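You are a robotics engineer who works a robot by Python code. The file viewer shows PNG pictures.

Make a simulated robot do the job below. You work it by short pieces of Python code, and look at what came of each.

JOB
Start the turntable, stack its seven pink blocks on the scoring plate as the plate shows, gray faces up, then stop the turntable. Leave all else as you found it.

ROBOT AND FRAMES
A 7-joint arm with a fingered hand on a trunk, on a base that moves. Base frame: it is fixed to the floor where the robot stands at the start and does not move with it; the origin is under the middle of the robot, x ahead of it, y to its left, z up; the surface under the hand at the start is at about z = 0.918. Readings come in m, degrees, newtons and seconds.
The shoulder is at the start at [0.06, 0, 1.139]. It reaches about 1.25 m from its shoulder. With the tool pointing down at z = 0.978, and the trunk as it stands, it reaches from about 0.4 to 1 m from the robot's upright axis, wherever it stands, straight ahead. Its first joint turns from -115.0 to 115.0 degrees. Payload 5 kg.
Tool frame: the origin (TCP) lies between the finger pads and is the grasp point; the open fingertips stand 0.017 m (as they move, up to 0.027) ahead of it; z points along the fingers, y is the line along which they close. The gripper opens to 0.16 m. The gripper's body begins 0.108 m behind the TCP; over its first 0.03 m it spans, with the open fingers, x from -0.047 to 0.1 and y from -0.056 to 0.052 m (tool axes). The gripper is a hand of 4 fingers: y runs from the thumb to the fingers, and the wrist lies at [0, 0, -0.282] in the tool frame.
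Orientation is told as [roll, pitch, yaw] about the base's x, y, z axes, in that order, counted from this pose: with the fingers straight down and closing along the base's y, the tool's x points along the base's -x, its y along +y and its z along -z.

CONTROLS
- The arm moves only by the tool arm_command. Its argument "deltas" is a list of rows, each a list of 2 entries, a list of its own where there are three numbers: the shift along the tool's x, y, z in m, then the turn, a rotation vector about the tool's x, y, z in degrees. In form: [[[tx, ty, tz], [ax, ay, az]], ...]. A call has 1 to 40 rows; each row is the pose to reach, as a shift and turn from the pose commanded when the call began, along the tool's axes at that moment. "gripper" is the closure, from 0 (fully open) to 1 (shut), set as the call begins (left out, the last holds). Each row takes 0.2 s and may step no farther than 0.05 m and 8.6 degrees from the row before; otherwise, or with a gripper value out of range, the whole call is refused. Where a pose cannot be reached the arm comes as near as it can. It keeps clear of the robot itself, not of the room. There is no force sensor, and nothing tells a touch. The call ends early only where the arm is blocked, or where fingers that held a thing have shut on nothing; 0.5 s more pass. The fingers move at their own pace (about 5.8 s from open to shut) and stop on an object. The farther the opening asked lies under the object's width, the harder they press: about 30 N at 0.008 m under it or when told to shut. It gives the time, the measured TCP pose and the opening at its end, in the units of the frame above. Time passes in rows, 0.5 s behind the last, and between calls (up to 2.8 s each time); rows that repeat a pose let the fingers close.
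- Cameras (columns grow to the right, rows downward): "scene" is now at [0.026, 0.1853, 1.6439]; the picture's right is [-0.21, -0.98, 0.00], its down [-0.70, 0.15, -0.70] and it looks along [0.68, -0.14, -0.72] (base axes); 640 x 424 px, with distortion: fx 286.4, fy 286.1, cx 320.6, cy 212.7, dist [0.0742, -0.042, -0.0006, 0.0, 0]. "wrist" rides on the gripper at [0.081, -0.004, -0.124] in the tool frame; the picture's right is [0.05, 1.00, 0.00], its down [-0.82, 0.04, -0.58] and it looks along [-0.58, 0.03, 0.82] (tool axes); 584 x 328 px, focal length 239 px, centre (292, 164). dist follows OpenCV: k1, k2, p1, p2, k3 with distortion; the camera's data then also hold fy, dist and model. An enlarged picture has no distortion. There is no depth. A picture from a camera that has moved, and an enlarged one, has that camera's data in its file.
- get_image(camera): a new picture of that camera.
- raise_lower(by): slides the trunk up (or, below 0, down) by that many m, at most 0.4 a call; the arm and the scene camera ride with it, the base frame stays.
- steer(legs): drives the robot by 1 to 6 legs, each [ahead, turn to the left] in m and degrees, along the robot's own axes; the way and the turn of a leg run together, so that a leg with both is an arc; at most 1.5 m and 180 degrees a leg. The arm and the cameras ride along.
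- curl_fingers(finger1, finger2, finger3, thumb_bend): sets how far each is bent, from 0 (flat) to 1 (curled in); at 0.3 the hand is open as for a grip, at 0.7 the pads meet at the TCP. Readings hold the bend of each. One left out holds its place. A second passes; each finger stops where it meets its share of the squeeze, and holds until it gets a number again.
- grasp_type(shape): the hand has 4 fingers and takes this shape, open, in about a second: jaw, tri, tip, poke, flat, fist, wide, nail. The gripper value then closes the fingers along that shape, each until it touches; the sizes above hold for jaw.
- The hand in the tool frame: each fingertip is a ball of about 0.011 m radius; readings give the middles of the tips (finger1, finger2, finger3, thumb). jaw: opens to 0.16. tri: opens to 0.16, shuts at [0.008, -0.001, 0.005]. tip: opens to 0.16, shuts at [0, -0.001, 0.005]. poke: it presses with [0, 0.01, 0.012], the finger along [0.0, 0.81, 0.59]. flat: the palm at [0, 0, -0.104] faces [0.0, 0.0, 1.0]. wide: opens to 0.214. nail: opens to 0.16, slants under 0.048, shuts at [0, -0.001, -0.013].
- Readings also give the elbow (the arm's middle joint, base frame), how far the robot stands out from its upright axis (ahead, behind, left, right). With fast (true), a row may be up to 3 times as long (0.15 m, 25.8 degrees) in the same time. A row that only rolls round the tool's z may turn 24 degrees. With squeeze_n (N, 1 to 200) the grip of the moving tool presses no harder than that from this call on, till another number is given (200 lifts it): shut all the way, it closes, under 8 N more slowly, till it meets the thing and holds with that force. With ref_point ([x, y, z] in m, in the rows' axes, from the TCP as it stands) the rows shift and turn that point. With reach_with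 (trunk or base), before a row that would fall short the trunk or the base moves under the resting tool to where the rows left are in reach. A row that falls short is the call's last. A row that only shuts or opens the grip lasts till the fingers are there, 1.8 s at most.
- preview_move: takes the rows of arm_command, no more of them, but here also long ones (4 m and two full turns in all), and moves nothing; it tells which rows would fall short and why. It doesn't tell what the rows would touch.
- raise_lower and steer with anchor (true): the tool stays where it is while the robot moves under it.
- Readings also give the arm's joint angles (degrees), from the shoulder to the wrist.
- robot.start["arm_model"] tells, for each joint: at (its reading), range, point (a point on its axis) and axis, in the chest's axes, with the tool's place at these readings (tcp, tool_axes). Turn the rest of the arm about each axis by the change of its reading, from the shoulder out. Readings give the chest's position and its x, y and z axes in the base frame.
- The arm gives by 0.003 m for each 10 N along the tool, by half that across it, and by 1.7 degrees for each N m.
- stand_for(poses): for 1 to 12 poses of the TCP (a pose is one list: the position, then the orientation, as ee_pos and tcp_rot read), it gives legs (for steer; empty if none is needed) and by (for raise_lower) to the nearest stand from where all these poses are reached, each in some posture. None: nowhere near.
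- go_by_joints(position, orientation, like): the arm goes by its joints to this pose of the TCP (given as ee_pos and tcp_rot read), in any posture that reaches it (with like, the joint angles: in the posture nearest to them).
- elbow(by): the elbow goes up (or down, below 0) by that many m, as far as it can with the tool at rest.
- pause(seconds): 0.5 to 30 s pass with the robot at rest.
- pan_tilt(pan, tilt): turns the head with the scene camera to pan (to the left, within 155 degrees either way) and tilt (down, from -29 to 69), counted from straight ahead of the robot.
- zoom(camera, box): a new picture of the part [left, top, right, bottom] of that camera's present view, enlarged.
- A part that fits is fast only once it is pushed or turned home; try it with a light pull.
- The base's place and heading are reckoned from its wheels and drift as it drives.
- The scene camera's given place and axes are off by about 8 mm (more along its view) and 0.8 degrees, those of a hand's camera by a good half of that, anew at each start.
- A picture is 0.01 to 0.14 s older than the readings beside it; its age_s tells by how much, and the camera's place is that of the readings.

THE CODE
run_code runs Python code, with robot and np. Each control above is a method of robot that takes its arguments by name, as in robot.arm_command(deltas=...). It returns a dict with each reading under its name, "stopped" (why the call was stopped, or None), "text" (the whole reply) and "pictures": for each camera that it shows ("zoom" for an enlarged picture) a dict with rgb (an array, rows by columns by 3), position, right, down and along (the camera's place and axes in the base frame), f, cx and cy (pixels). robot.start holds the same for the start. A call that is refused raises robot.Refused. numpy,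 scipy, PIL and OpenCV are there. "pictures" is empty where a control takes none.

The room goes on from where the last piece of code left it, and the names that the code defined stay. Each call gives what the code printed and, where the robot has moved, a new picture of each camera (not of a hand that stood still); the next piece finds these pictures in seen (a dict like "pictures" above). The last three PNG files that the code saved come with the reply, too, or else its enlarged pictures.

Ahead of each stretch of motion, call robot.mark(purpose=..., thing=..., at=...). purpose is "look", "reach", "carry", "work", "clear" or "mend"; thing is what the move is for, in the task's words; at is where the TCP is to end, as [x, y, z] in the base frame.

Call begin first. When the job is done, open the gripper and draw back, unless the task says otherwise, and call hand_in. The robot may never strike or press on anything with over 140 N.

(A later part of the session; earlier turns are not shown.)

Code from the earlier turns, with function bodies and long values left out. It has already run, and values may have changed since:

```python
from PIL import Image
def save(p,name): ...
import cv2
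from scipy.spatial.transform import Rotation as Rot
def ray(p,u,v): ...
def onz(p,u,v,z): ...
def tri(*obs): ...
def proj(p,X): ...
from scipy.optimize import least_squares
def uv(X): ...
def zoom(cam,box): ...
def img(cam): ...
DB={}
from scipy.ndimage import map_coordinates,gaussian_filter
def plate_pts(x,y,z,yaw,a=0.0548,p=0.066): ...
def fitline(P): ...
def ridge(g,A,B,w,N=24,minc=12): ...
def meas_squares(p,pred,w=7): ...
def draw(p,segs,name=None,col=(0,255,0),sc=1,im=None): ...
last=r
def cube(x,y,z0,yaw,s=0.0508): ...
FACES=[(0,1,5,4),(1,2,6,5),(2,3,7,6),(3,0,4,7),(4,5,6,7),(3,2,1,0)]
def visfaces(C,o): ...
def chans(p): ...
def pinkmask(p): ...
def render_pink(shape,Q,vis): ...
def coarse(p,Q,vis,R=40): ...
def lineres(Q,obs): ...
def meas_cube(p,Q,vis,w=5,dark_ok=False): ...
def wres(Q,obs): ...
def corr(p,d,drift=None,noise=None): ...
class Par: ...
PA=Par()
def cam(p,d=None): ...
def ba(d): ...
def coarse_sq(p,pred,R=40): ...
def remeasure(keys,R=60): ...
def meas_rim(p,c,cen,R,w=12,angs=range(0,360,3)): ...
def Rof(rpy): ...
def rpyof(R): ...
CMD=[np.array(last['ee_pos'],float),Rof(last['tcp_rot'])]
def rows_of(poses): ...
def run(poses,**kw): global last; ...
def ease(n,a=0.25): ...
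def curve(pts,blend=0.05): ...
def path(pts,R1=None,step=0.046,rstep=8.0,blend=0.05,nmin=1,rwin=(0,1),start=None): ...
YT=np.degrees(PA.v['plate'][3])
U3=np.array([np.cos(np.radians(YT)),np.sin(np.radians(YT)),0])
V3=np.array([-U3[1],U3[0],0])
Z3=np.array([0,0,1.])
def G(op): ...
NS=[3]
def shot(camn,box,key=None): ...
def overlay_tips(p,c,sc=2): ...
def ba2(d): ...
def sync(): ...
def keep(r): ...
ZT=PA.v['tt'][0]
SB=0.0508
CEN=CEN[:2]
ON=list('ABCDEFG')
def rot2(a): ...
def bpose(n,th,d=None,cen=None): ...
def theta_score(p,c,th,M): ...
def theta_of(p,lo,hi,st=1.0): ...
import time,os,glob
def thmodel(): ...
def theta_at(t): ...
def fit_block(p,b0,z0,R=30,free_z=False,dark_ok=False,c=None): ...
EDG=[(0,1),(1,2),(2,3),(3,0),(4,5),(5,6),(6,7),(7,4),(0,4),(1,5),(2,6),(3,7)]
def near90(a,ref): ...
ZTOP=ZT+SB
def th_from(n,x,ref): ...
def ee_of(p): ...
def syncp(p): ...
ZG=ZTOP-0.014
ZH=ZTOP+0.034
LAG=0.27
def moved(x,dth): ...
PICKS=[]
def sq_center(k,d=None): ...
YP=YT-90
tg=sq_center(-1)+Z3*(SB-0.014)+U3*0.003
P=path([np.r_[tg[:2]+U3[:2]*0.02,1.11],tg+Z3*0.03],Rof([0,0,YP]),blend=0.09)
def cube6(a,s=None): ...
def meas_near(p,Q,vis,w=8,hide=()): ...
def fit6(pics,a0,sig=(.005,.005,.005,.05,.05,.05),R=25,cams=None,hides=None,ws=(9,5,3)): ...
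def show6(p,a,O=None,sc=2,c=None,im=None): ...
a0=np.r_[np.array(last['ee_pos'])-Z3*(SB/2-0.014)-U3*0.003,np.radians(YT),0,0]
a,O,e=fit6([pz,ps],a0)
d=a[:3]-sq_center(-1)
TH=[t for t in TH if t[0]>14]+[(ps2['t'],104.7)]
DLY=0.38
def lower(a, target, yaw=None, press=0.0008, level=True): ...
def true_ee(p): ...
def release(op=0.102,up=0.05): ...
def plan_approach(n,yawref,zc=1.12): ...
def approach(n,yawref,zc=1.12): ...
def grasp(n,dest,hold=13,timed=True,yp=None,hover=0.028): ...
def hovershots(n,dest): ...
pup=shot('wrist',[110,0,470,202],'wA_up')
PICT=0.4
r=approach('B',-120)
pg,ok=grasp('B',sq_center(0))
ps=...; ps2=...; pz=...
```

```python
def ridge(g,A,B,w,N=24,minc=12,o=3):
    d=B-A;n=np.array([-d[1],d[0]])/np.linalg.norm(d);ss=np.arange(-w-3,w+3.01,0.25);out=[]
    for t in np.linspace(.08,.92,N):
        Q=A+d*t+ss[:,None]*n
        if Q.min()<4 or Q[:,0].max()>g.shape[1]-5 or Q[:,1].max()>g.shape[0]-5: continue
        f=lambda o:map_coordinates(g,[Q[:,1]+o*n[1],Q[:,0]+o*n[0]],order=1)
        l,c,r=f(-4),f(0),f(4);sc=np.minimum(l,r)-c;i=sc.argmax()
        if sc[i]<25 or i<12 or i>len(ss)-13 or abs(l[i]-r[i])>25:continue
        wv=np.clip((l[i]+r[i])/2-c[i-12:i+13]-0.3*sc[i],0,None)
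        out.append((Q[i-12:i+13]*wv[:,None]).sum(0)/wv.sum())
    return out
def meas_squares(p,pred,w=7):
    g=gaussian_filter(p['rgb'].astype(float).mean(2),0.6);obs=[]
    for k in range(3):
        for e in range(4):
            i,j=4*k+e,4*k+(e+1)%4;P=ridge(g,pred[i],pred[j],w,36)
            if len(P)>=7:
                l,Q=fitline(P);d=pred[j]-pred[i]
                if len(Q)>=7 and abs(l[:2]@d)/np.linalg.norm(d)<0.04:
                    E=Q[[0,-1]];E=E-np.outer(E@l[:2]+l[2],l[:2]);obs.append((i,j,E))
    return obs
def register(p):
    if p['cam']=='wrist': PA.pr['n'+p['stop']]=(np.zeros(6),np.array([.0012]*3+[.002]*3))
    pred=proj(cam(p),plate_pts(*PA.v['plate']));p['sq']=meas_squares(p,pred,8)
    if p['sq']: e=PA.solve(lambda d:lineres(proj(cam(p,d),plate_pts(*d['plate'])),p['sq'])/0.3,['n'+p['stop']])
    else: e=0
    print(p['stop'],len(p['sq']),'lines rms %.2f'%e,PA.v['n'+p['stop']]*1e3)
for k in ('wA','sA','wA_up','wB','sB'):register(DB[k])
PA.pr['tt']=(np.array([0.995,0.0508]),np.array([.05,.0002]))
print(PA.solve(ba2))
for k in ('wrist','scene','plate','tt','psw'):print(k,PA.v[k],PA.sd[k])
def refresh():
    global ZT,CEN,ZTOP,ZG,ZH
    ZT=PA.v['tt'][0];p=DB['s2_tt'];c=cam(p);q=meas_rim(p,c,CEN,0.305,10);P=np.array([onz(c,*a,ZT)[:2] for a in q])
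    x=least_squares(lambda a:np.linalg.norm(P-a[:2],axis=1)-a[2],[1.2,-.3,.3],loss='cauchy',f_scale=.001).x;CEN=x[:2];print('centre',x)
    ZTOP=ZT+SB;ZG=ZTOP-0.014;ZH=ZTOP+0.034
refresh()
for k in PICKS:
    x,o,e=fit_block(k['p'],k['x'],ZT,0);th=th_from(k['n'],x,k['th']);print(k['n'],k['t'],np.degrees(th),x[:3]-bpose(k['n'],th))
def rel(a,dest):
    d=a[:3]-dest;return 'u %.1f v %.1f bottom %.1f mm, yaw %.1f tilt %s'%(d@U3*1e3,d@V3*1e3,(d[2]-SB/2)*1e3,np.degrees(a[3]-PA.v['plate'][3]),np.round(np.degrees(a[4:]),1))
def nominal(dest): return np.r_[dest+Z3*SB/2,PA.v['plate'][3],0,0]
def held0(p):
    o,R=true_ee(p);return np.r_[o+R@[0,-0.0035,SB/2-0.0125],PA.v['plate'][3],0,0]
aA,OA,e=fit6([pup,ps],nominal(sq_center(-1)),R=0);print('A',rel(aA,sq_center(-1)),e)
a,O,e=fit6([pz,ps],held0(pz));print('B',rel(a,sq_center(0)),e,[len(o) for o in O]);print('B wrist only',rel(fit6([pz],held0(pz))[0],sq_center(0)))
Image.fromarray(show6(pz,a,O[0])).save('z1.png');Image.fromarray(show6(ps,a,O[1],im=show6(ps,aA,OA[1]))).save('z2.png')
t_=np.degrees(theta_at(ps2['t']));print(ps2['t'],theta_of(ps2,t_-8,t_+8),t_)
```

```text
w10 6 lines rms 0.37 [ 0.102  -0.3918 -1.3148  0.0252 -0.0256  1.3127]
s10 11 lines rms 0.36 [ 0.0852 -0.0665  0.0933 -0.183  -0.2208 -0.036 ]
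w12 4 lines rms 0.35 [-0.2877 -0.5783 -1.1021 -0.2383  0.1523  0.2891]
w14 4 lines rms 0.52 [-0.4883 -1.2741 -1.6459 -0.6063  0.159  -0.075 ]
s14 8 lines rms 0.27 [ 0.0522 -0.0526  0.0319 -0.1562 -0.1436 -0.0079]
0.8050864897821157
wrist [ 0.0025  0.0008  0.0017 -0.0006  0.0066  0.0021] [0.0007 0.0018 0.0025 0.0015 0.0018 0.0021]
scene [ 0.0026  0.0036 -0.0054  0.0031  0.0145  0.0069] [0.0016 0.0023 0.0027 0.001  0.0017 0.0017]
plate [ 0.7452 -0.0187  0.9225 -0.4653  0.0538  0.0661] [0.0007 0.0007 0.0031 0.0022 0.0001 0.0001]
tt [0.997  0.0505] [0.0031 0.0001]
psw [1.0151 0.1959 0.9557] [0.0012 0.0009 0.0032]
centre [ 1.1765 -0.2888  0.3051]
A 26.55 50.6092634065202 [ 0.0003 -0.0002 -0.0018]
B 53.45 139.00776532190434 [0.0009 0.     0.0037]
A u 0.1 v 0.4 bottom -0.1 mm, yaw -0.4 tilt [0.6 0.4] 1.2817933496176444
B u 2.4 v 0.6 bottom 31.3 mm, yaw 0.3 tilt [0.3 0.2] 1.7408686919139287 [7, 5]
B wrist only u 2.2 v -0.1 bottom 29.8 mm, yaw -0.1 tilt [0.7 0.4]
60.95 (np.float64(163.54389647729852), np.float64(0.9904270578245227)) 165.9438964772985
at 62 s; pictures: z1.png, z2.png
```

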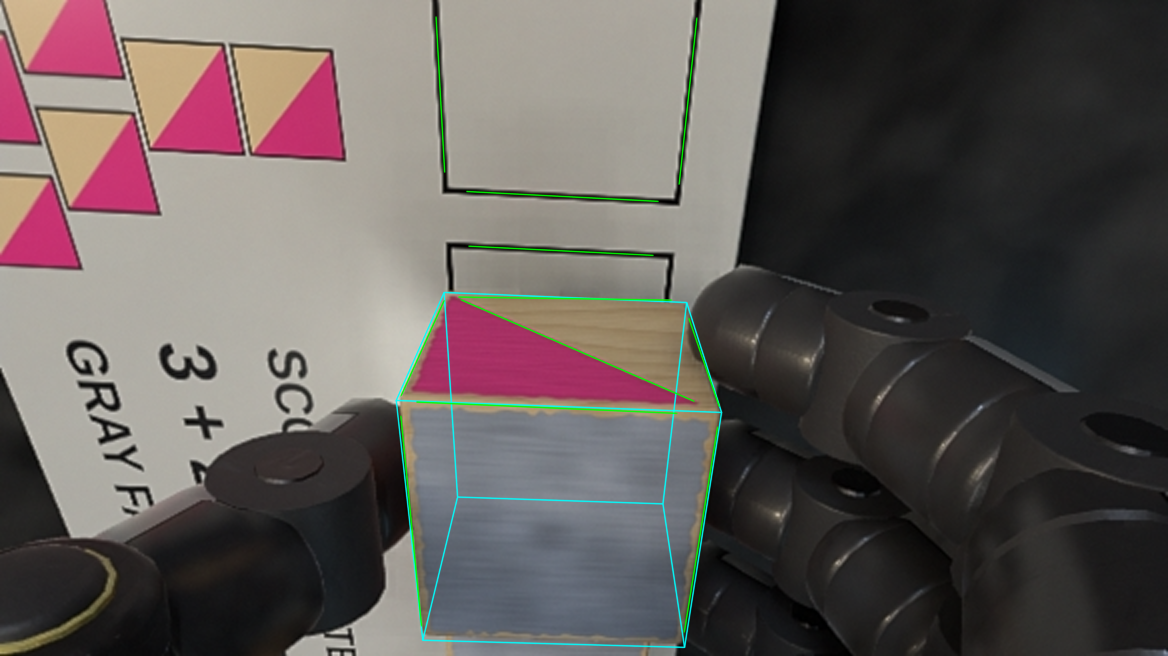

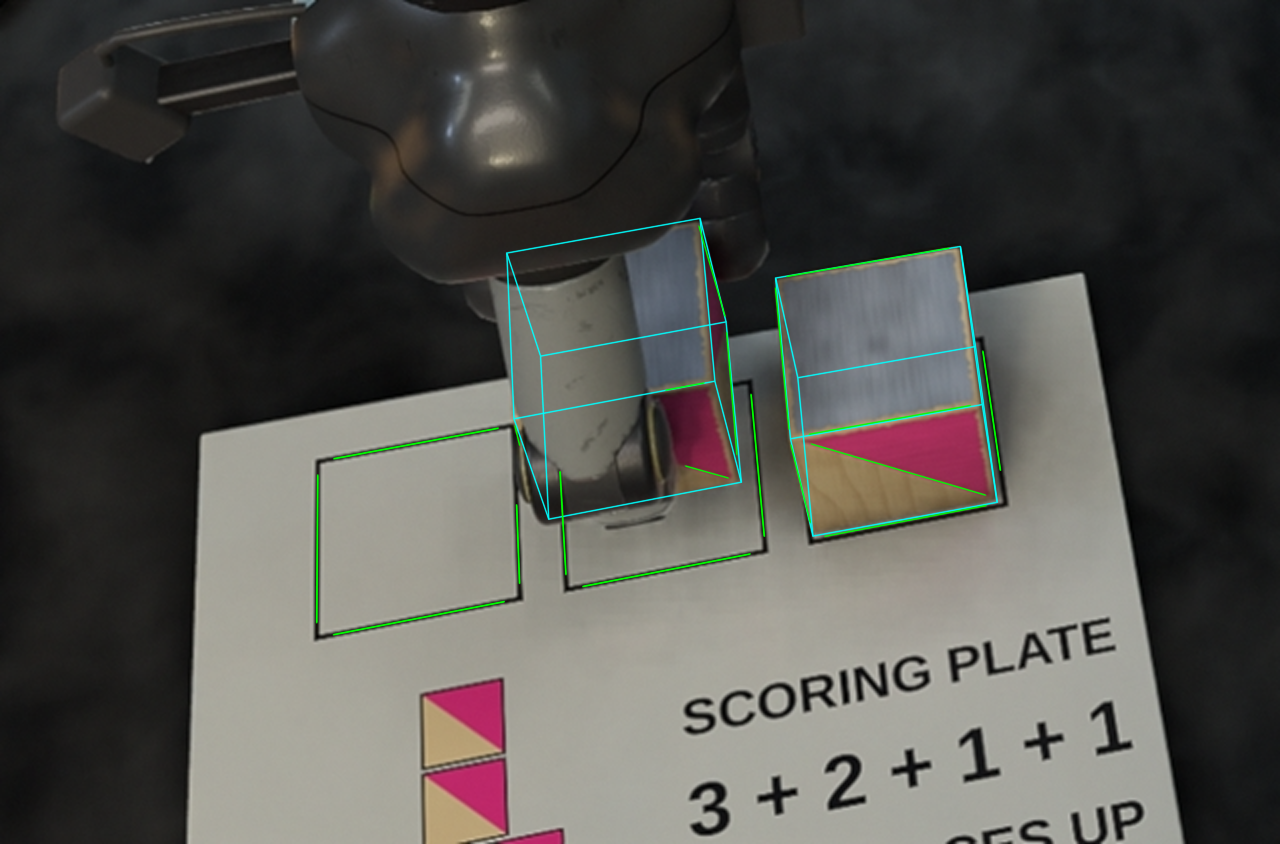

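```python
TH=[(18.55,24.0),(24.15,42.8),(26.55,50.6),(53.45,139.0),(60.95,163.5)];print(thmodel());SB=0.0505
CMD[0],CMD[1]=true_ee(pz)
r=lower(a,sq_center(0),press=0.0005);assert not r['stopped']
r=release();pup=shot('wrist',[110,0,470,202],'wB_up')
r=approach('G',-125)
dest=sq_center(1)
pg,ok=grasp('G',dest)
if ok: pz,ps,ps2=hovershots('G',dest);save(pup,'z1.png');save(pz,'z2.png');save(ps,'z3.png')
```

```text
[  3.2869 -36.7486]
t 60.60->63.60 rows 5 stopped None pos [0.747, -0.0202, 0.9602] rot [0.2, -0.1, -117.0] err mm [0.6 0.2 1.3] deg [ 0.   -0.23  0.28] gap 0.0451
  tips [[0.0294, 0.03, 0.006], [0.0001, 0.032, 0.0058], [-0.0295, 0.0294, 0.0057], [0.0002, -0.0384, 0.0039]]
  q [-28.4, 35.7, 2.7, 121.2, -4.5, 23.0, 35.4]
t 63.60->67.40 rows 7 stopped None pos [0.7453, -0.021, 1.0063] rot [0.2, -0.1, -117.0] err mm [-1.1 -0.6 -2.6] deg [ 0.   -0.23  0.28] gap 0.1019
  tips [[0.0302, 0.0614, 0.0066], [-0.0006, 0.0605, 0.0065], [-0.0297, 0.0606, 0.0063], [0.0006, -0.0638, 0.004]]
  q [-27.9, 30.7, 3.3, 121.4, -4.0, 27.9, 34.9]
meet G at t 71.75000000000001 [ 0.9746 -0.2246  1.0818] yaw -146.51178580358797 angle 162.3569017504355 reach 0.8492895207336764
t 67.40->70.40 rows 10 stopped None pos [0.9724, -0.2221, 1.083] rot [0.2, 0.1, -146.0] err mm [-2.2  2.5  1.2] deg [-0.11 -0.19  0.51] gap 0.1019
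  tips [[0.0302, 0.0614, 0.0066], [-0.0006, 0.0605, 0.0065], [-0.0297, 0.0606, 0.0063], [-0.0008, -0.0634, 0.0039]]
  q [-17.2, 45.0, -4.0, 79.7, 3.4, 55.2, 42.1]
theta pred 195.80 meas 196.58 dev [ 0.0007 -0.0002 -0.0082] edges 8 rms 0.67 ahead 0.51 s
t 70.40->77.10 rows 28 stopped None pos [0.7837, 0.0355, 0.9847] rot [0.0, -0.1, -116.8] err mm [ 6.2 -3.5 -3.3] deg [-0.09  0.04 -0.18] gap 0.0447
  tips [[0.0308, 0.0279, 0.0065], [0.0002, 0.0313, 0.0067], [-0.0296, 0.0304, 0.0054], [0.0002, -0.0388, 0.0036]]
  q [-33.1, 36.0, 3.2, 114.6, -4.0, 29.7, 39.6]
call began at 71.0 expected 71.40945675251174 off [-0.0046  0.0038] 1.1558831798657536
at 78 s; pictures: scene, wrist, z1.png, z2.png, z3.png
```

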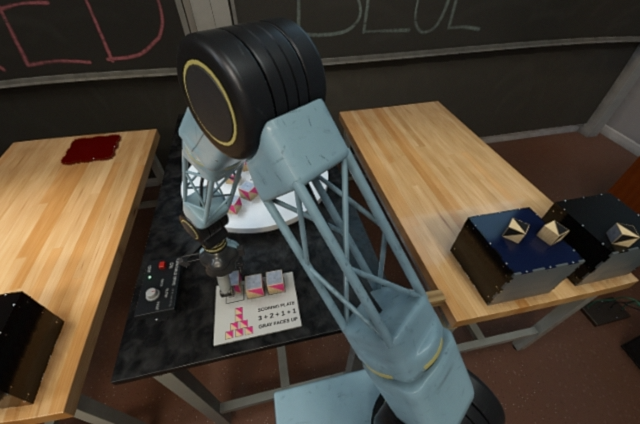

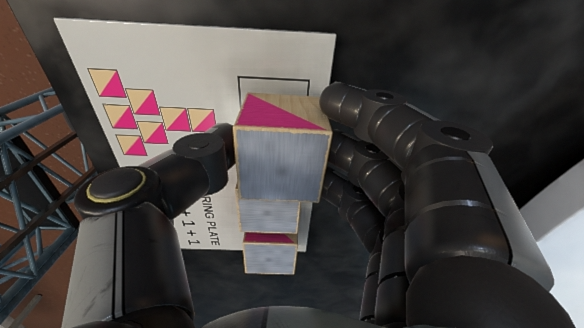

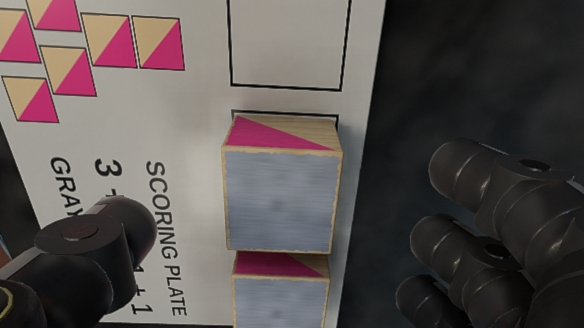

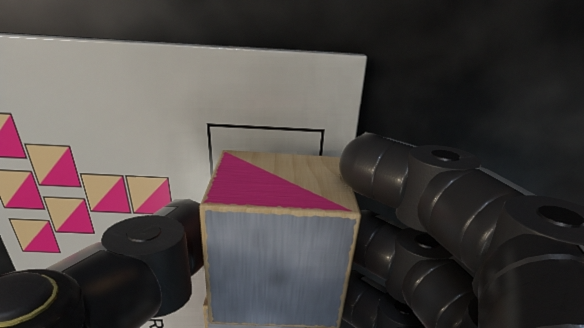

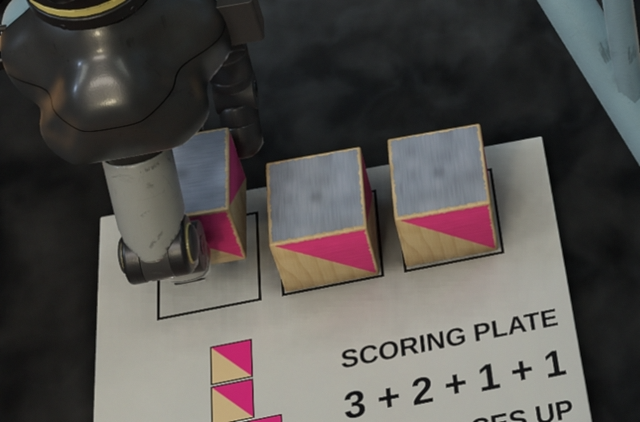

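```python
TH.append((70.75,196.58))
for p in (pup,pz,ps):register(p)
aB,OB,e=fit6([pup,ps],nominal(sq_center(0)),R=0);print('B',rel(aB,sq_center(0)),e)
aA,OA,e=fit6([DB['wA_up'],ps],nominal(sq_center(-1)),R=0);print('A',rel(aA,sq_center(-1)),e)
aw=fit6([pz],held0(pz))[0];print('wrist only',rel(aw,dest))
a,O,e=fit6([pz,ps],aw,R=0,ws=(6,4,3));print('held',rel(a,dest),e,[len(o) for o in O])
Image.fromarray(show6(pz,a,O[0])).save('z1.png');Image.fromarray(show6(ps,a,O[1],im=show6(ps,aB,OB[1]))).save('z2.png')
def clearance(n,others):
    b=PA.v[n]
    for k in range(4):
        yaw=np.degrees(b[2])+90*k;R=Rof([0,0,yaw])
        pts=[(x,y) for x in np.linspace(-.044,.044,23) for y in np.linspace(.025,.088,15)]+[(x,y) for x in np.linspace(-.016,.016,9) for y in np.linspace(-.088,-.025,15)]
        W=b[:2]+np.array(pts)@R[:2,:2].T;res={}
        for m in others:
            q=np.abs((W-PA.v[m][:2])@rot2(PA.v[m][2]))-SB/2;res[m]=round(float((np.linalg.norm(q.clip(0),axis=1)+np.minimum(q.max(1),0)).min())*1e3)
        print(n,'hand yaw at theta 0: %.0f'%yaw,res)
clearance('F','EDC');clearance('E','DC');clearance('D','C');clearance('C','D')
```

```text
w16 4 lines rms 0.34 [ 0.3558 -0.2918 -1.232  -0.0635 -0.2418  0.2472]
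w18 3 lines rms 0.34 [-0.952  -0.8255 -0.1464 -0.3633  0.5193  0.2597]
s18 6 lines rms 0.28 [-0.0114 -0.0394  0.0637 -0.0297 -0.1707 -0.0649]
B u -0.8 v 0.3 bottom 0.3 mm, yaw 0.3 tilt [ 0.8 -0.3] 1.6705308624437891
A u -0.1 v 0.7 bottom 0.6 mm, yaw -0.3 tilt [0.9 0.5] 1.3007628113497471
wrist only u 8.5 v -1.0 bottom 27.0 mm, yaw -0.9 tilt [ 0.6 -0.1]
held u 8.5 v -0.8 bottom 27.6 mm, yaw -0.8 tilt [ 0.4 -0.2] 0.8253626597077186 [7, 5]
F hand yaw at theta 0: -4 {'E': -24, 'D': 47, 'C': 134}
F hand yaw at theta 0: 86 {'E': 33, 'D': 87, 'C': 177}
F hand yaw at theta 0: 176 {'E': -12, 'D': 54, 'C': 139}
F hand yaw at theta 0: 266 {'E': 9, 'D': 113, 'C': 195}
E hand yaw at theta 0: -19 {'D': 40, 'C': 73}
E hand yaw at theta 0: 71 {'D': -3, 'C': 73}
E hand yaw at theta 0: 161 {'D': 68, 'C': 95}
E hand yaw at theta 0: 251 {'D': 12, 'C': 99}
D hand yaw at theta 0: 1 {'C': -18}
D hand yaw at theta 0: 91 {'C': 46}
D hand yaw at theta 0: 181 {'C': -12}
D hand yaw at theta 0: 271 {'C': 19}
C hand yaw at theta 0: 33 {'D': 23}
C hand yaw at theta 0: 123 {'D': -8}
C hand yaw at theta 0: 213 {'D': -3}
C hand yaw at theta 0: 303 {'D': 17}
at 78 s; pictures: z1.png, z2.png
```

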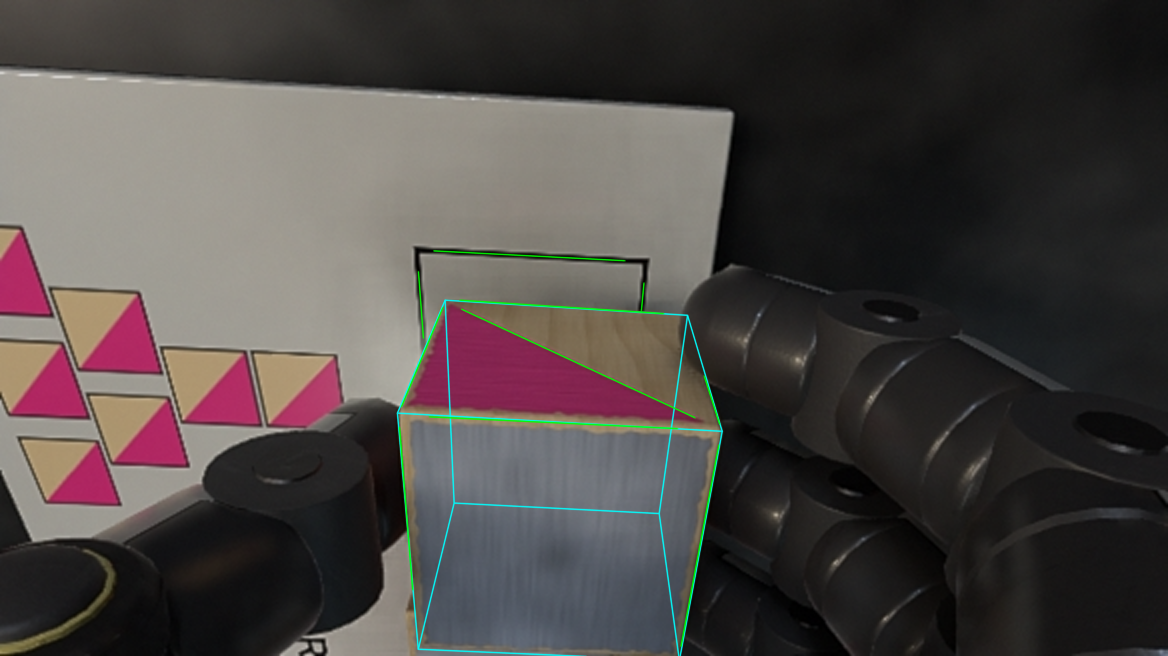

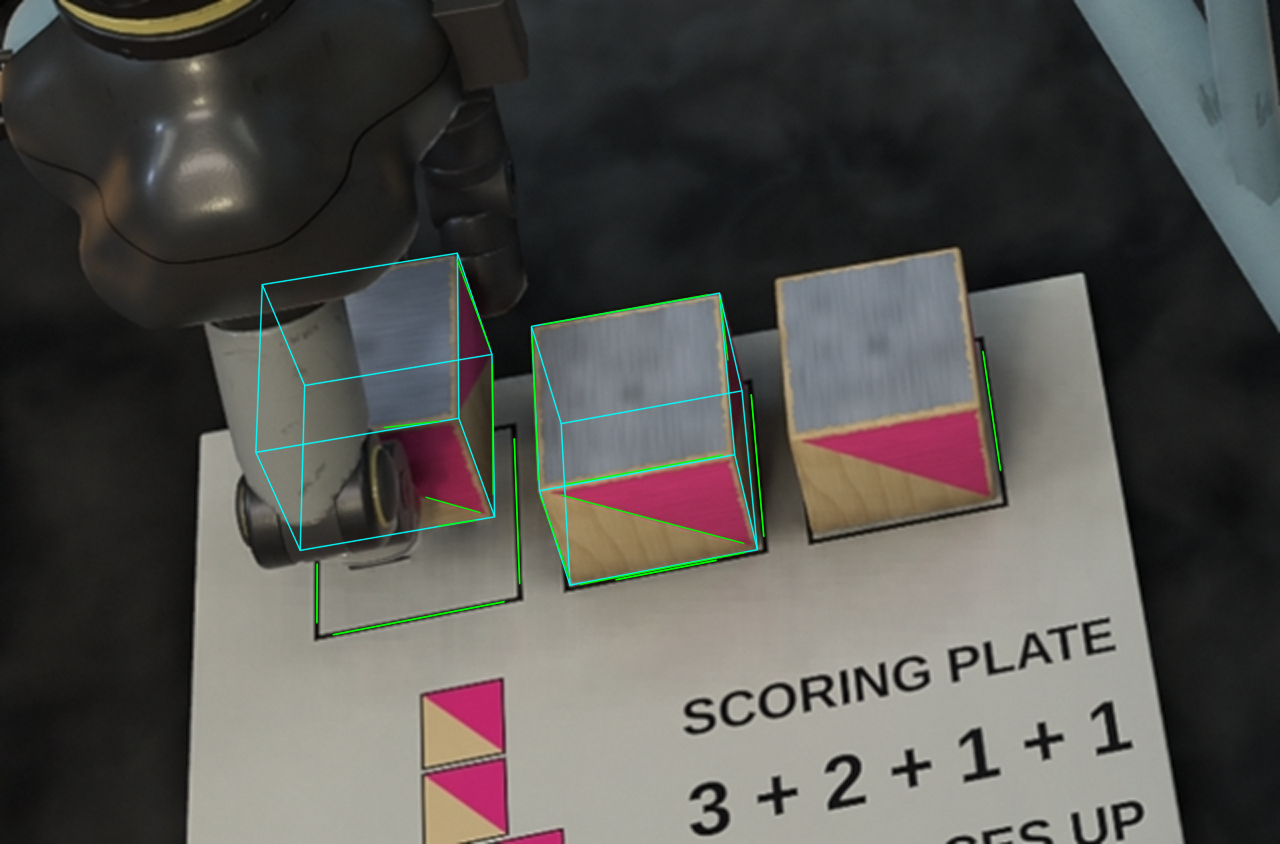

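```python
def syncp(p):
    o,R=ee_of(p);CMD[0]=o;CMD[1]=CMD[1]@Rot.from_rotvec(0.4*Rot.from_matrix(CMD[1].T@R).as_rotvec()).as_matrix()
def plan_leave(n,yaw0,lead=1.1):
    t=last['t']+5;p0=CMD[0].copy();R=CMD[1].copy();zc=max(1.12,p0[2]+0.07)
    pre=[(p0+Z3*z,R) for z in (0.0003,0.0006,0.0012)]
    for it in range(3):
        th=theta_at(t);b=bpose(n,th);ref=(yaw0+np.degrees(th)+260)%360-260;yaw=near90(np.degrees(b[2]),ref);e=np.r_[b[:2],ZH];d=(e-p0)*[1,1,0];d/=np.linalg.norm(d)
        P=pre+path([p0+Z3*0.065,np.r_[p0[:2],zc]+d*0.09,np.r_[e[:2],1.12]-d*0.04,e],Rof([0,0,yaw]),blend=0.06,rwin=(0.09,1),start=pre[-1],rstep=8.4)
        t=last['t']+0.25+0.2*len(P)+0.5+0.35+lead
    reach=max(np.linalg.norm(bpose(n,theta_at(t+k))[:2]-[0.147,-0.034]) for k in (0,3))
    return P,t,e,yaw,reach
def leave_to(n,yaw0,lead=1.1):
    P,t,e,yaw,reach=plan_leave(n,yaw0,lead)
    print('meet',n,'at t',t,e,'yaw',yaw,'reach',reach);assert reach<1.002
    robot.mark(purpose='reach',thing='pink block',at=np.r_[bpose(n,theta_at(t+2))[:2],ZG].tolist())
    r=run(P,gripper=G(0.100));NS[0]+=1;return r
def hovershots(n,dest):
    q=proj(cam(DB['s2']),[sq_center(0)+Z3*(dest[2]-sq_center(0)[2]+0.06)/2])[0]
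    return shot('wrist',[70,20,510,267],'w'+n),shot('scene',[q[0]-54,q[1]-36,q[0]+54,q[1]+36],'s'+n)
DLY=0.33
CMD[0]=true_ee(pz)[0]
r=lower(a,dest,press=0.0006);assert not r['stopped']
r=leave_to('F',86,1.5)
dest=sq_center(-0.5)+Z3*SB
pg,ok=grasp('F',dest)
if ok: pz,ps=hovershots('F',dest);save(pg,'z1.png');save(pz,'z2.png');save(ps,'z3.png')
```

```text
t 77.10->80.40 rows 5 stopped None pos [0.7757, 0.0402, 0.9577] rot [0.0, -0.3, -115.8] err mm [-1.2  0.3  0.9] deg [ 0.13 -0.02 -0.02] gap 0.0447
  tips [[0.0308, 0.0279, 0.0065], [0.0002, 0.0313, 0.0067], [-0.0296, 0.0304, 0.0054], [0.0002, -0.0388, 0.0036]]
  q [-33.7, 38.2, 3.4, 115.7, -5.2, 26.4, 40.5]
meet F at t 86.6 [ 0.9868 -0.186   1.0818] yaw -25.601045307938477 reach 0.853432813155754
t 80.40->86.30 rows 18 stopped None pos [0.9855, -0.1858, 1.083] rot [0.0, -0.3, -25.8] err mm [-1.3  0.2  1.2] deg [-0.13 -0.27 -0.2 ] gap 0.1005
  tips [[0.03, 0.0601, 0.0074], [-0.0002, 0.0604, 0.0074], [-0.0295, 0.0595, 0.0075], [0.0001, -0.0631, 0.0036]]
  q [-2.8, 47.9, 24.3, 78.4, -21.3, 57.9, -59.3]
theta pred 248.60 meas 248.69 dev [-0.0006  0.0003  0.0054] edges 8 rms 1.46 ahead 0.04 s
t 86.30->94.10 rows 34 stopped None pos [0.7317, -0.0482, 1.0394] rot [0.0, 0.2, -116.7] err mm [-1.3  1.4  0.9] deg [ 0.18 -0.09 -0.08] gap 0.0446
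  tips [[0.03, 0.0251, 0.005], [0.0004, 0.0311, 0.0065], [-0.0302, 0.029, 0.0058], [-0.0002, -0.037, 0.0026]]
  q [-22.3, 26.6, 6.4, 123.2, -5.3, 30.4, 32.9]
call began at 86.8 expected 87.04754619133593 off [0.0026 0.007 ] -2.802423501383476
at 95 s; pictures: scene, wrist, z1.png, z2.png, z3.png
```

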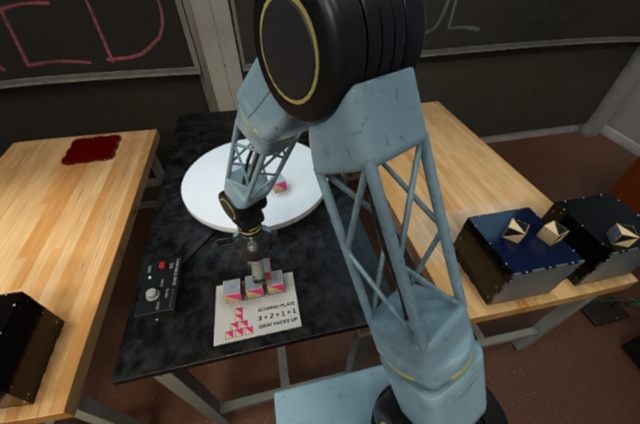

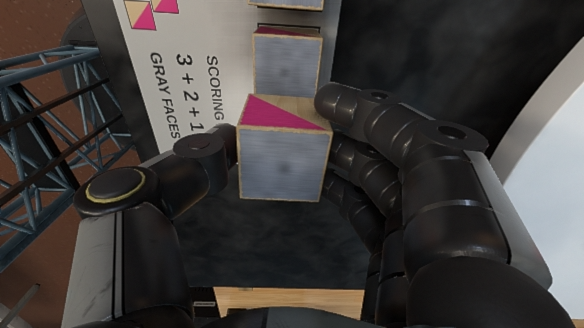

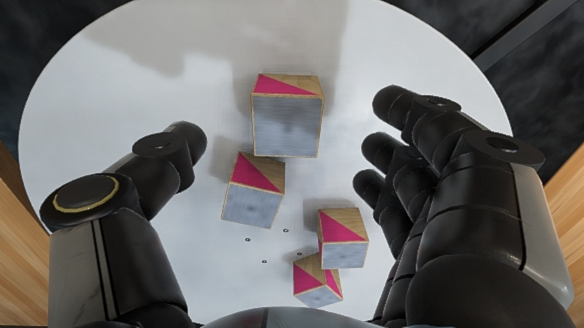

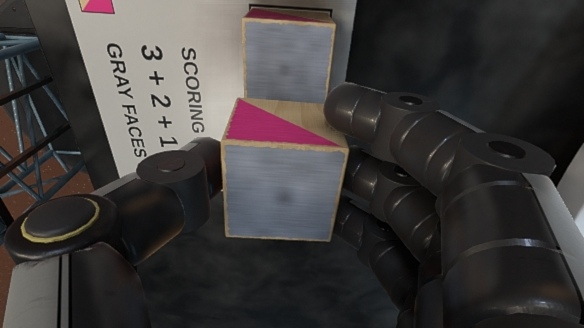

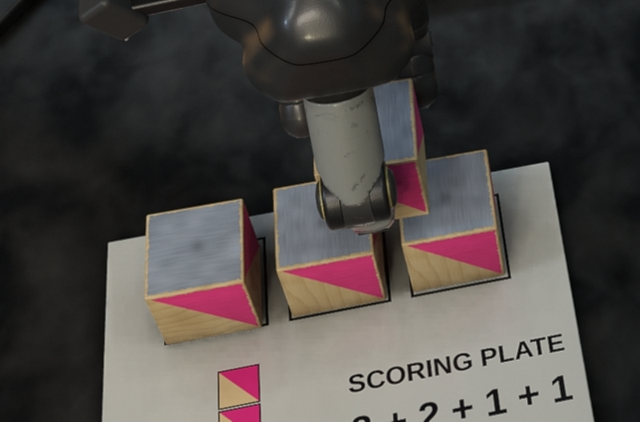

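```python
TH.append((86.65,248.69));print(thmodel())
PLACED={'A':aA,'B':aB}
def hull(c,a): return cv2.convexHull(proj(c,cube6(a)).astype(np.float32))
def fit_placed(pics,dest,above=()):
    return fit6(pics,nominal(dest),sig=(.005,.005,.0003,.05,.002,.002),R=0,hides=[[hull(cam(p),b) for b in above] for p in pics],ws=(7,4,3))
def reg_on_blocks(p,held):
    k='n'+p['stop'];PA.pr[k]=(np.zeros(6),np.array([.0012]*3+[.002]*3));c=cam(p);obs=[]
    for n,b in PLACED.items():
        C=cube6(b);hs=[hull(c,held)]+[hull(c,o) for o in PLACED.values() if np.linalg.norm(o[:3]-c['position'])<np.linalg.norm(b[:3]-c['position'])-1e-6]
        o=[x for x in meas_near(p,proj(c,C),visfaces(C,c['position']),5,hs) if x[3]=='sil' and x[0]>=4]
        if o:obs.append((C,o))
    if obs: e=PA.solve(lambda d:np.concatenate([wres(proj(cam(p,d),C),o)/1.5 for C,o in obs]),[k]);print('reg',sum(len(o) for C,o in obs),e,PA.v[k]*1e3)
def measure_hover(prev,prevdest):
    register(ps);aw=fit6([pz],held0(pz))[0]
    b,Ob,e=fit_placed([ps],prevdest,[aw]);PLACED[prev]=b;print(prev,rel(b,prevdest),e,len(Ob[0]))
    reg_on_blocks(pz,aw);aw=fit6([pz],aw,R=0)[0];print('wrist only',rel(aw,dest))
    a,O,e=fit6([pz,ps],aw,R=0,ws=(6,4,3));print('held',rel(a,dest),e,[len(o) for o in O])
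    for p,o,nm in ((pz,O[0],'z1.png'),(ps,O[1]+Ob[0],'z2.png')):
        im=show6(p,b);Image.fromarray(show6(p,a,o,im=im)).save(nm)
    return a
PLACED['A']=fit_placed([DB['wA_up'],DB['sG']],sq_center(-1))[0];PLACED['B']=fit_placed([DB['wB_up'],DB['sG']],sq_center(0))[0]
print(rel(PLACED['A'],sq_center(-1)),'|',rel(PLACED['B'],sq_center(0)))
a=measure_hover('G',sq_center(1))
```

```text
[  3.2969 -37.0341]
u 0.2 v 0.5 bottom 0.4 mm, yaw -0.3 tilt [0.1 0. ] | u -0.8 v -0.2 bottom 0.1 mm, yaw -0.2 tilt [-0. -0.]
s21 3 lines rms 0.32 [ 0.0268 -0.0421 -0.0442 -0.1217 -0.0091  0.0976]
G u -2.9 v 0.9 bottom -0.0 mm, yaw -0.2 tilt [0. 0.] 0.6699905127511497 8
reg 2 0.15134045478448493 [ 0.2745 -0.1388 -0.2312 -0.0429 -0.1656  0.0153]
wrist only u -0.9 v -0.3 bottom 29.5 mm, yaw -1.6 tilt [0.5 0.8]
held u -1.1 v -0.3 bottom 29.5 mm, yaw -1.9 tilt [0.4 1.1] 1.2732780880168995 [8, 6]
at 95 s; pictures: z1.png, z2.png
```

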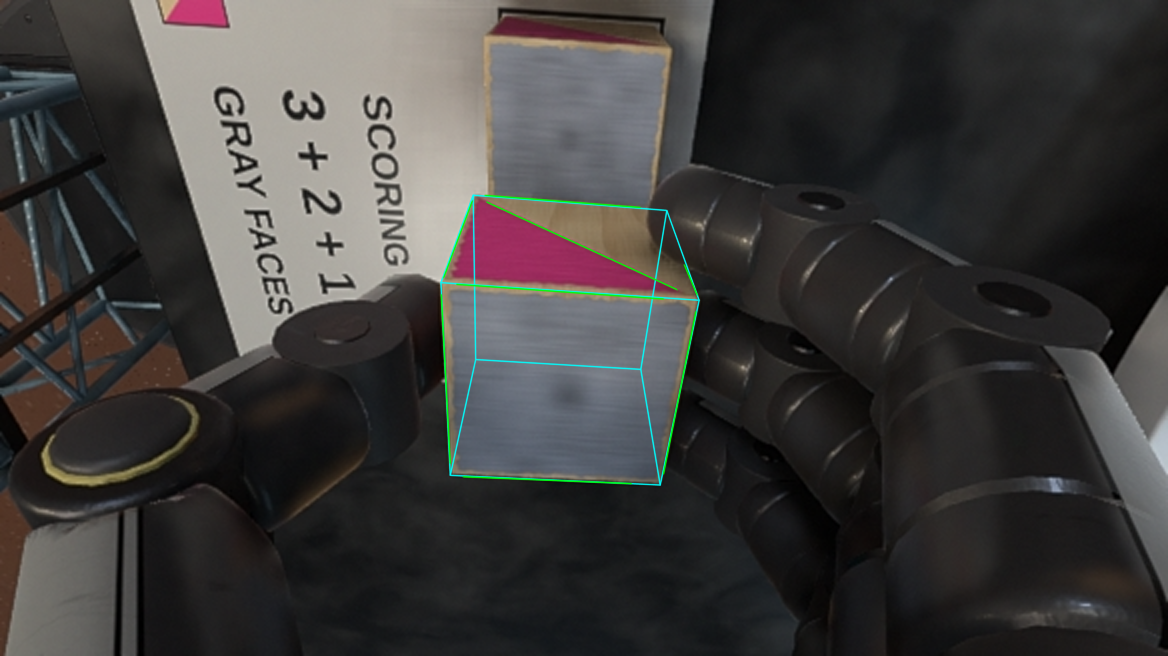

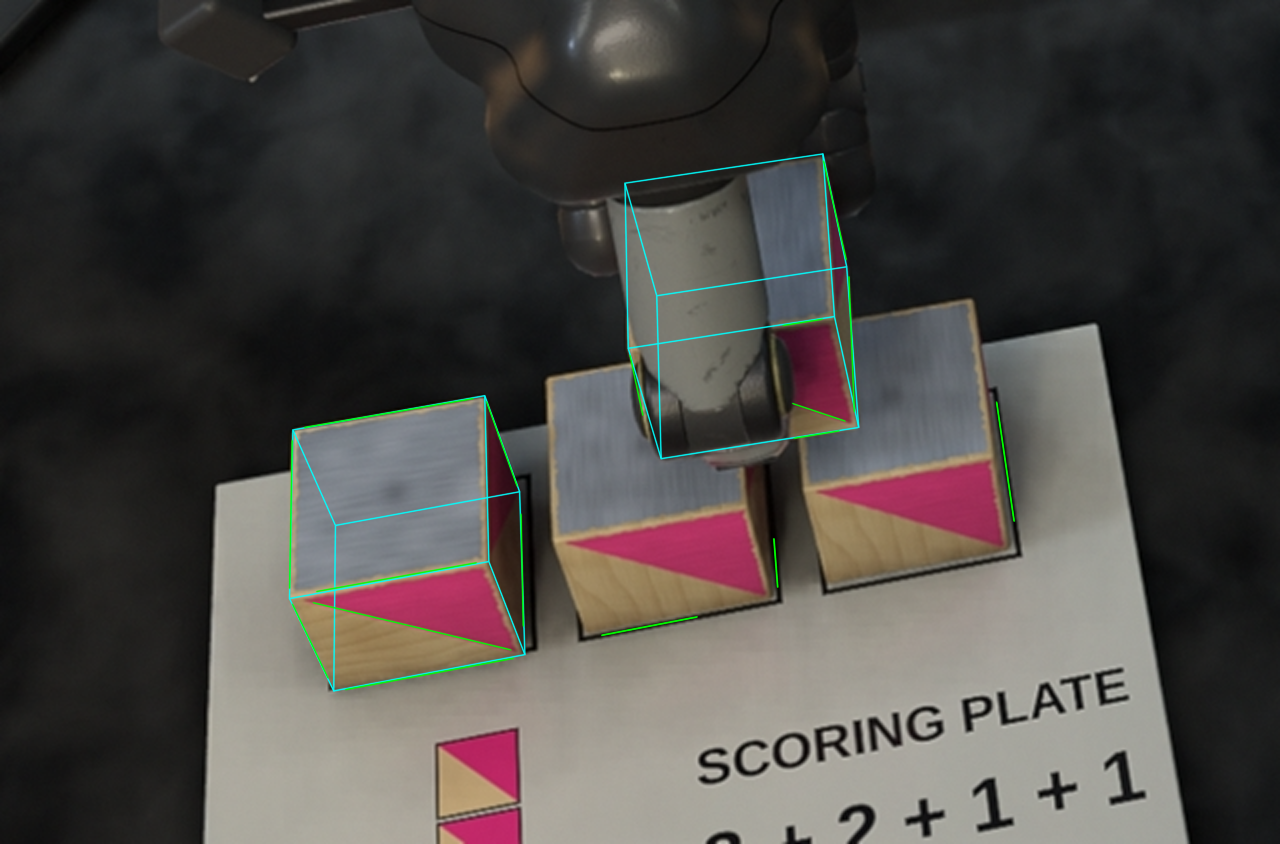

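```python
def tilt(al,be):
    z=np.array([-np.sin(np.radians(be)),np.sin(np.radians(al)),1.]);z/=np.linalg.norm(z);ax=np.cross([0,0,1.],z);s=np.linalg.norm(ax)
    return np.eye(3) if s<1e-9 else Rot.from_rotvec(ax/s*np.arcsin(s)).as_matrix()
TILT=np.eye(3)
def Rt(yaw): return Rof([0,0,yaw])@TILT
def wrist_dist(p,R):
    w=p-R[:,2]*0.282;return np.hypot(np.linalg.norm(w[:2]-[0.2007,-0.061]),w[2]-1.268)
def plan_leave(n,yaw0,lead=0.8):
    t=last['t']+6;p0=CMD[0].copy();R=CMD[1].copy();zc=max(1.12,p0[2]+0.07)
    pre=[(p0,R)]
    for it in range(3):
        th=theta_at(t);b=bpose(n,th);ref=(yaw0+np.degrees(th)+260)%360-260;yaw=near90(np.degrees(b[2]),ref);e=np.r_[b[:2],ZH+0.002];d=(e-p0)*[1,1,0];d/=np.linalg.norm(d)
        P=pre+path([p0+Z3*0.07,np.r_[p0[:2],zc]+d*0.14,np.r_[e[:2],1.12]-d*0.04,e],Rt(yaw),blend=0.06,rwin=(0.1,1),start=pre[-1],rstep=8.4)
        t=last['t']+0.2+1.6+0.2*len(P)+0.5+0.35+lead
    reach=[wrist_dist(np.r_[bpose(n,theta_at(t+k))[:2],z],Rt(yaw+3.3*k)) for k,z in ((0,ZH),(3,1.11))]
    return P,t,e,yaw,reach
def leave_to(n,yaw0,lead=0.8):
    P,t,e,yaw,reach=plan_leave(n,yaw0,lead)
    print('meet',n,'at t',t,e,'yaw',yaw,'wrist distance',reach);assert max(reach)<0.945
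    robot.mark(purpose='reach',thing='pink block',at=np.r_[bpose(n,theta_at(t+2))[:2],ZG].tolist())
    r=run(P,gripper=G(0.100));NS[0]+=1;return r
def grasp(n,dest,hold=13,timed=True,yp=None,hover=0.028):
    om=np.radians(thmodel()[0]);tp=last['t']+0.35;th0=theta_at(tp)
    for it in range(14):
        p=shot('wrist',None)
        if it==0 and not timed: th0=np.radians(theta_of(p,np.degrees(th0),np.degrees(th0)+22)[0])
        x,o,e=fit_block(p,bpose(n,th0),ZT,20)
        if x is None:
            print('no fit');th0+=om*0.45
            if it>3: return p,False
            continue
        th=th_from(n,x,th0);dev=x[:3]-bpose(n,th);syncp(p)
        ahead=(th_from(n,CMD[0],th)-th)/om
        print('theta pred %.2f meas %.2f dev %s edges %d rms %.2f ahead %.2f s'%(np.degrees(th0),np.degrees(th),dev,len(o),e,ahead))
        good=not(np.linalg.norm(dev[:2])>0.006 or abs(dev[2])>0.1 or len(o)<4 or e>2.5)
        if it==0 and timed and good: PICKS.append(dict(n=n,t=tp,th=th,x=x,p=p,o=o))
        if ahead<2.5 and good:break
        if ahead<-1.5: print('passed');return p,False
        th0=(th if good else th0)+om*0.45
    else: return p,False
    d0=DLY+p['age_s'];yaw0=rpyof(CMD[1]@TILT.T)[2];P=[];p0=CMD[0].copy()
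    off=p0[:2]-moved(x,om*(d0+LAG))[:2];yoff=yaw0-near90(np.degrees(x[2]+om*(d0+LAG)),yaw0)
    if np.linalg.norm(off)>0.03 or abs(yoff)>10: print('too far',off,yoff);return p,False
    zs=[0.15,0.55,0.9]+[1]*(hold-3)
    for k in range(1,hold+2):
        b=moved(x,om*(d0+LAG+0.2*k));f=[0.35,0.05][k-1] if k<3 else 0
        z=p0[2]+(ZG-p0[2])*zs[k-1] if k<=hold else ZG+0.005
        R=Rt(near90(np.degrees(b[2]),yaw0+5)+yoff*f);P.append((np.r_[b[:2]+off*f,z]+R[:,1]*0.002-(R[:,2]+Z3)*0.006,R))
    Rp=Rt(YP if yp is None else yp);tg=dest+Z3*(SB-0.013)+Rp[:,1]*0.003-(Rp[:,2]+Z3)*0.006;h=tg+Z3*hover;q=P[-1][0];zc=max(1.14,h[2]+0.02)
    P+=path([np.r_[q[:2]-U3[:2]*0.004,zc],np.r_[h[:2]+U3[:2]*0.005,max(1.10,h[2]+0.03)],h],Rp,blend=0.05,rwin=(0.13,0.95),start=P[-1])
    print('max wrist distance',max(wrist_dist(*w) for w in P))
    robot.mark(purpose='carry',thing='pink block',at=tg.tolist())
    r=run(P,gripper=G(0.038),squeeze_n=16);NS[0]+=1
    m=thmodel();print('call began at',r['t']-0.5-0.2*len(P),'expected',(np.degrees(th)-m[1])/m[0]+d0,'off',off,yoff)
    ON.remove(n);return p,True
CMD[0]=true_ee(pz)[0]
r=lower(a,dest,press=0.0006);assert not r['stopped']
TILT=tilt(4,8)
r=leave_to('E',-19);assert not r['stopped']
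prevdest=dest;dest=sq_center(0.5)+Z3*SB-U3*0.001
pg,ok=grasp('E',dest)
save(pg,'z1.png')
if ok: pz,ps=hovershots('E',dest);save(pz,'z2.png');save(ps,'z3.png')
```

```text
t 94.10->97.00 rows 5 stopped None pos [0.7339, -0.0487, 1.0122] rot [1.0, 0.2, -114.8] err mm [ 1.1 -1.6  2.2] deg [ 0.15  0.14 -0.09] gap 0.0446
  tips [[0.03, 0.0251, 0.005], [0.0004, 0.0311, 0.0065], [-0.0302, 0.029, 0.0058], [-0.0002, -0.037, 0.0026]]
  q [-23.1, 29.1, 5.7, 124.0, -6.9, 26.1, 32.6]
meet E at t 103.64999999999999 [ 1.0734 -0.3729  1.0838] yaw -74.32414271261837 wrist distance [np.float64(0.8935019511985782), np.float64(0.9141322320433765)]
t 97.00->102.30 rows 16 stopped None pos [1.0714, -0.3724, 1.0856] rot [4.0, -7.7, -74.7] err mm [-2.   0.5  1.8] deg [ 0.2   0.04 -0.1 ] gap 0.1006
  tips [[0.0302, 0.0601, 0.0071], [0.0009, 0.0612, 0.0063], [-0.0297, 0.0599, 0.0071], [0.0, -0.0629, 0.0041]]
  q [-2.4, 58.1, 12.5, 54.7, -17.0, 61.2, -26.2]
theta pred 301.39 meas 301.28 dev [ 0.0004  0.0003 -0.0024] edges 8 rms 1.54 ahead 0.81 s
max wrist distance 0.9067066975255578
t 102.30->109.60 rows 31 stopped None pos [0.7654, 0.0115, 1.0362] rot [3.8, -7.9, -117.0] err mm [ 3.6  0.6 -2.5] deg [ 0.09  0.17 -0.13] gap 0.045
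  tips [[0.0299, 0.0291, 0.0062], [0.0001, 0.0301, 0.0064], [-0.0298, 0.0279, 0.0061], [-0.0003, -0.0386, 0.0041]]
  q [-37.2, 30.3, 0.9, 116.5, -15.4, 36.1, 51.1]
call began at 102.89999999999999 expected 102.99339041744449 off [-0.0012 -0.0026] 1.3339676982981814
at 111 s; pictures: scene, wrist, z1.png, z2.png, z3.png
```

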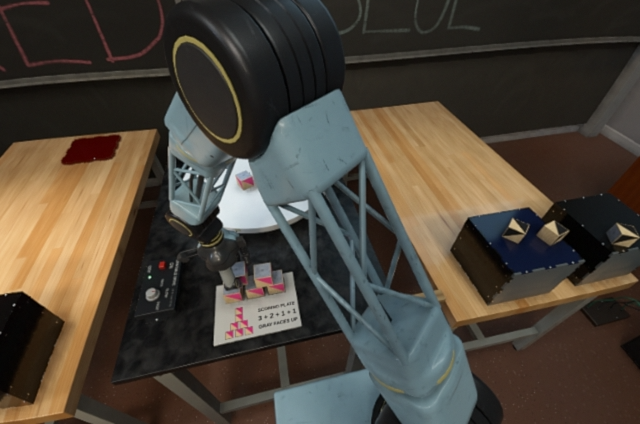

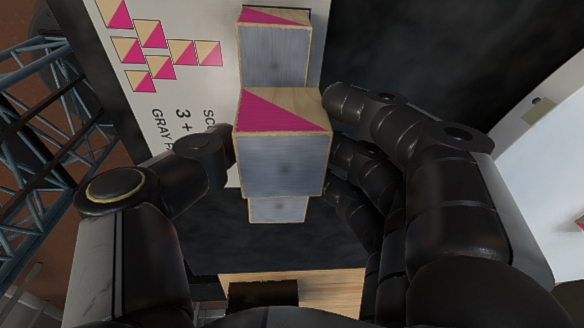

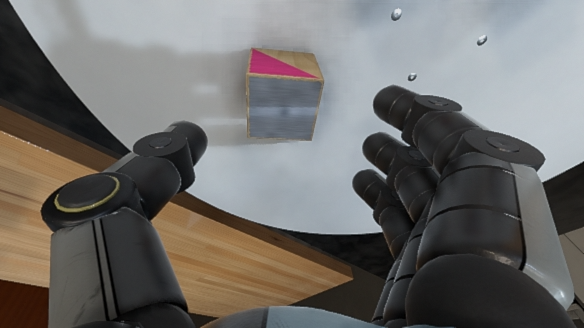

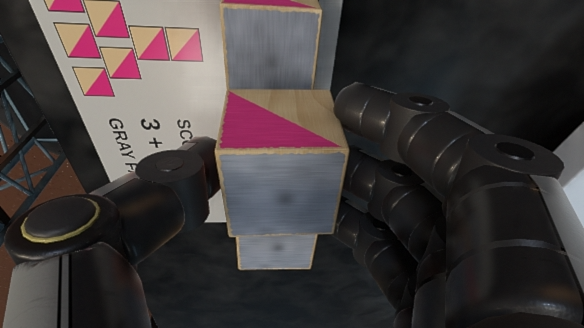

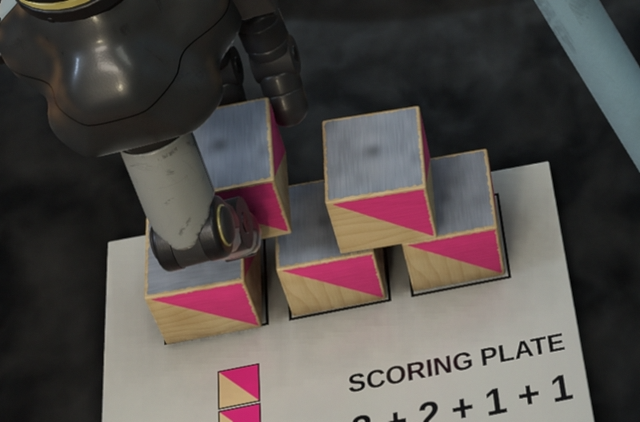

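```python
TH.append((102.65,301.28))
a=measure_hover('F',prevdest)
for t in (118.5,121.5,124):
    th=theta_at(t);b=bpose('D',th);yaw=near90(np.degrees(b[2]),-89)
    print(t,np.degrees(th),b[:2],yaw,[round(wrist_dist(np.r_[b[:2],1.1],Rof([0,0,yaw])@tilt(*k)),3) for k in((0,0),(4,0),(5,0),(4,8),(5,8))])
for t in (134,137,140):
    th=theta_at(t);b=bpose('C',th);yaw=near90(np.degrees(b[2]),-95)
    print(t,np.degrees(th),b[:2],yaw,[round(wrist_dist(np.r_[b[:2],1.12],Rof([0,0,yaw])@tilt(*k)),3) for k in((0,0),(4,0),(5,0),(4,8),(5,8))])
```

```text
s24 2 lines rms 0.35 [-0.0074 -0.0147 -0.0632 -0.0138  0.1408  0.118 ]
F u 1.0 v -0.8 bottom -0.0 mm, yaw -1.2 tilt [0. 0.] 1.365364785644342 8
reg 5 0.5508530442301056 [ 0.6436  0.9886 -0.8115  1.2446 -0.4359  0.8212]
wrist only u 2.6 v 5.3 bottom 27.4 mm, yaw 1.4 tilt [0.1 0. ]
held u 2.6 v 5.2 bottom 27.6 mm, yaw 1.5 tilt [-0.2  0.2] 0.6508119489149273 [7, 5]
118.5 353.58417653378297 [ 1.0869 -0.3307] -95.32518191105885 [np.float64(0.933), np.float64(0.914), np.float64(0.909), np.float64(0.907), np.float64(0.902)]
121.5 363.4724776180795 [ 1.0954 -0.3455] -85.43688082676226 [np.float64(0.946), np.float64(0.928), np.float64(0.923), np.float64(0.913), np.float64(0.909)]
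124 371.71272852166004 [ 1.1044 -0.3565] -77.19662992318172 [np.float64(0.958), np.float64(0.941), np.float64(0.937), np.float64(0.921), np.float64(0.917)]
134 404.67373213598216 [ 1.1025 -0.2984] -102.29758180296886 [np.float64(0.942), np.float64(0.923), np.float64(0.918), np.float64(0.922), np.float64(0.917)]
137 414.56203322027875 [ 1.1053 -0.311 ] -92.40928071867228 [np.float64(0.948), np.float64(0.929), np.float64(0.924), np.float64(0.921), np.float64(0.916)]
140 424.4503343045754 [ 1.1102 -0.3229] -82.52097963437564 [np.float64(0.956), np.float64(0.938), np.float64(0.934), np.float64(0.923), np.float64(0.918)]
at 111 s; pictures: z1.png, z2.png
```

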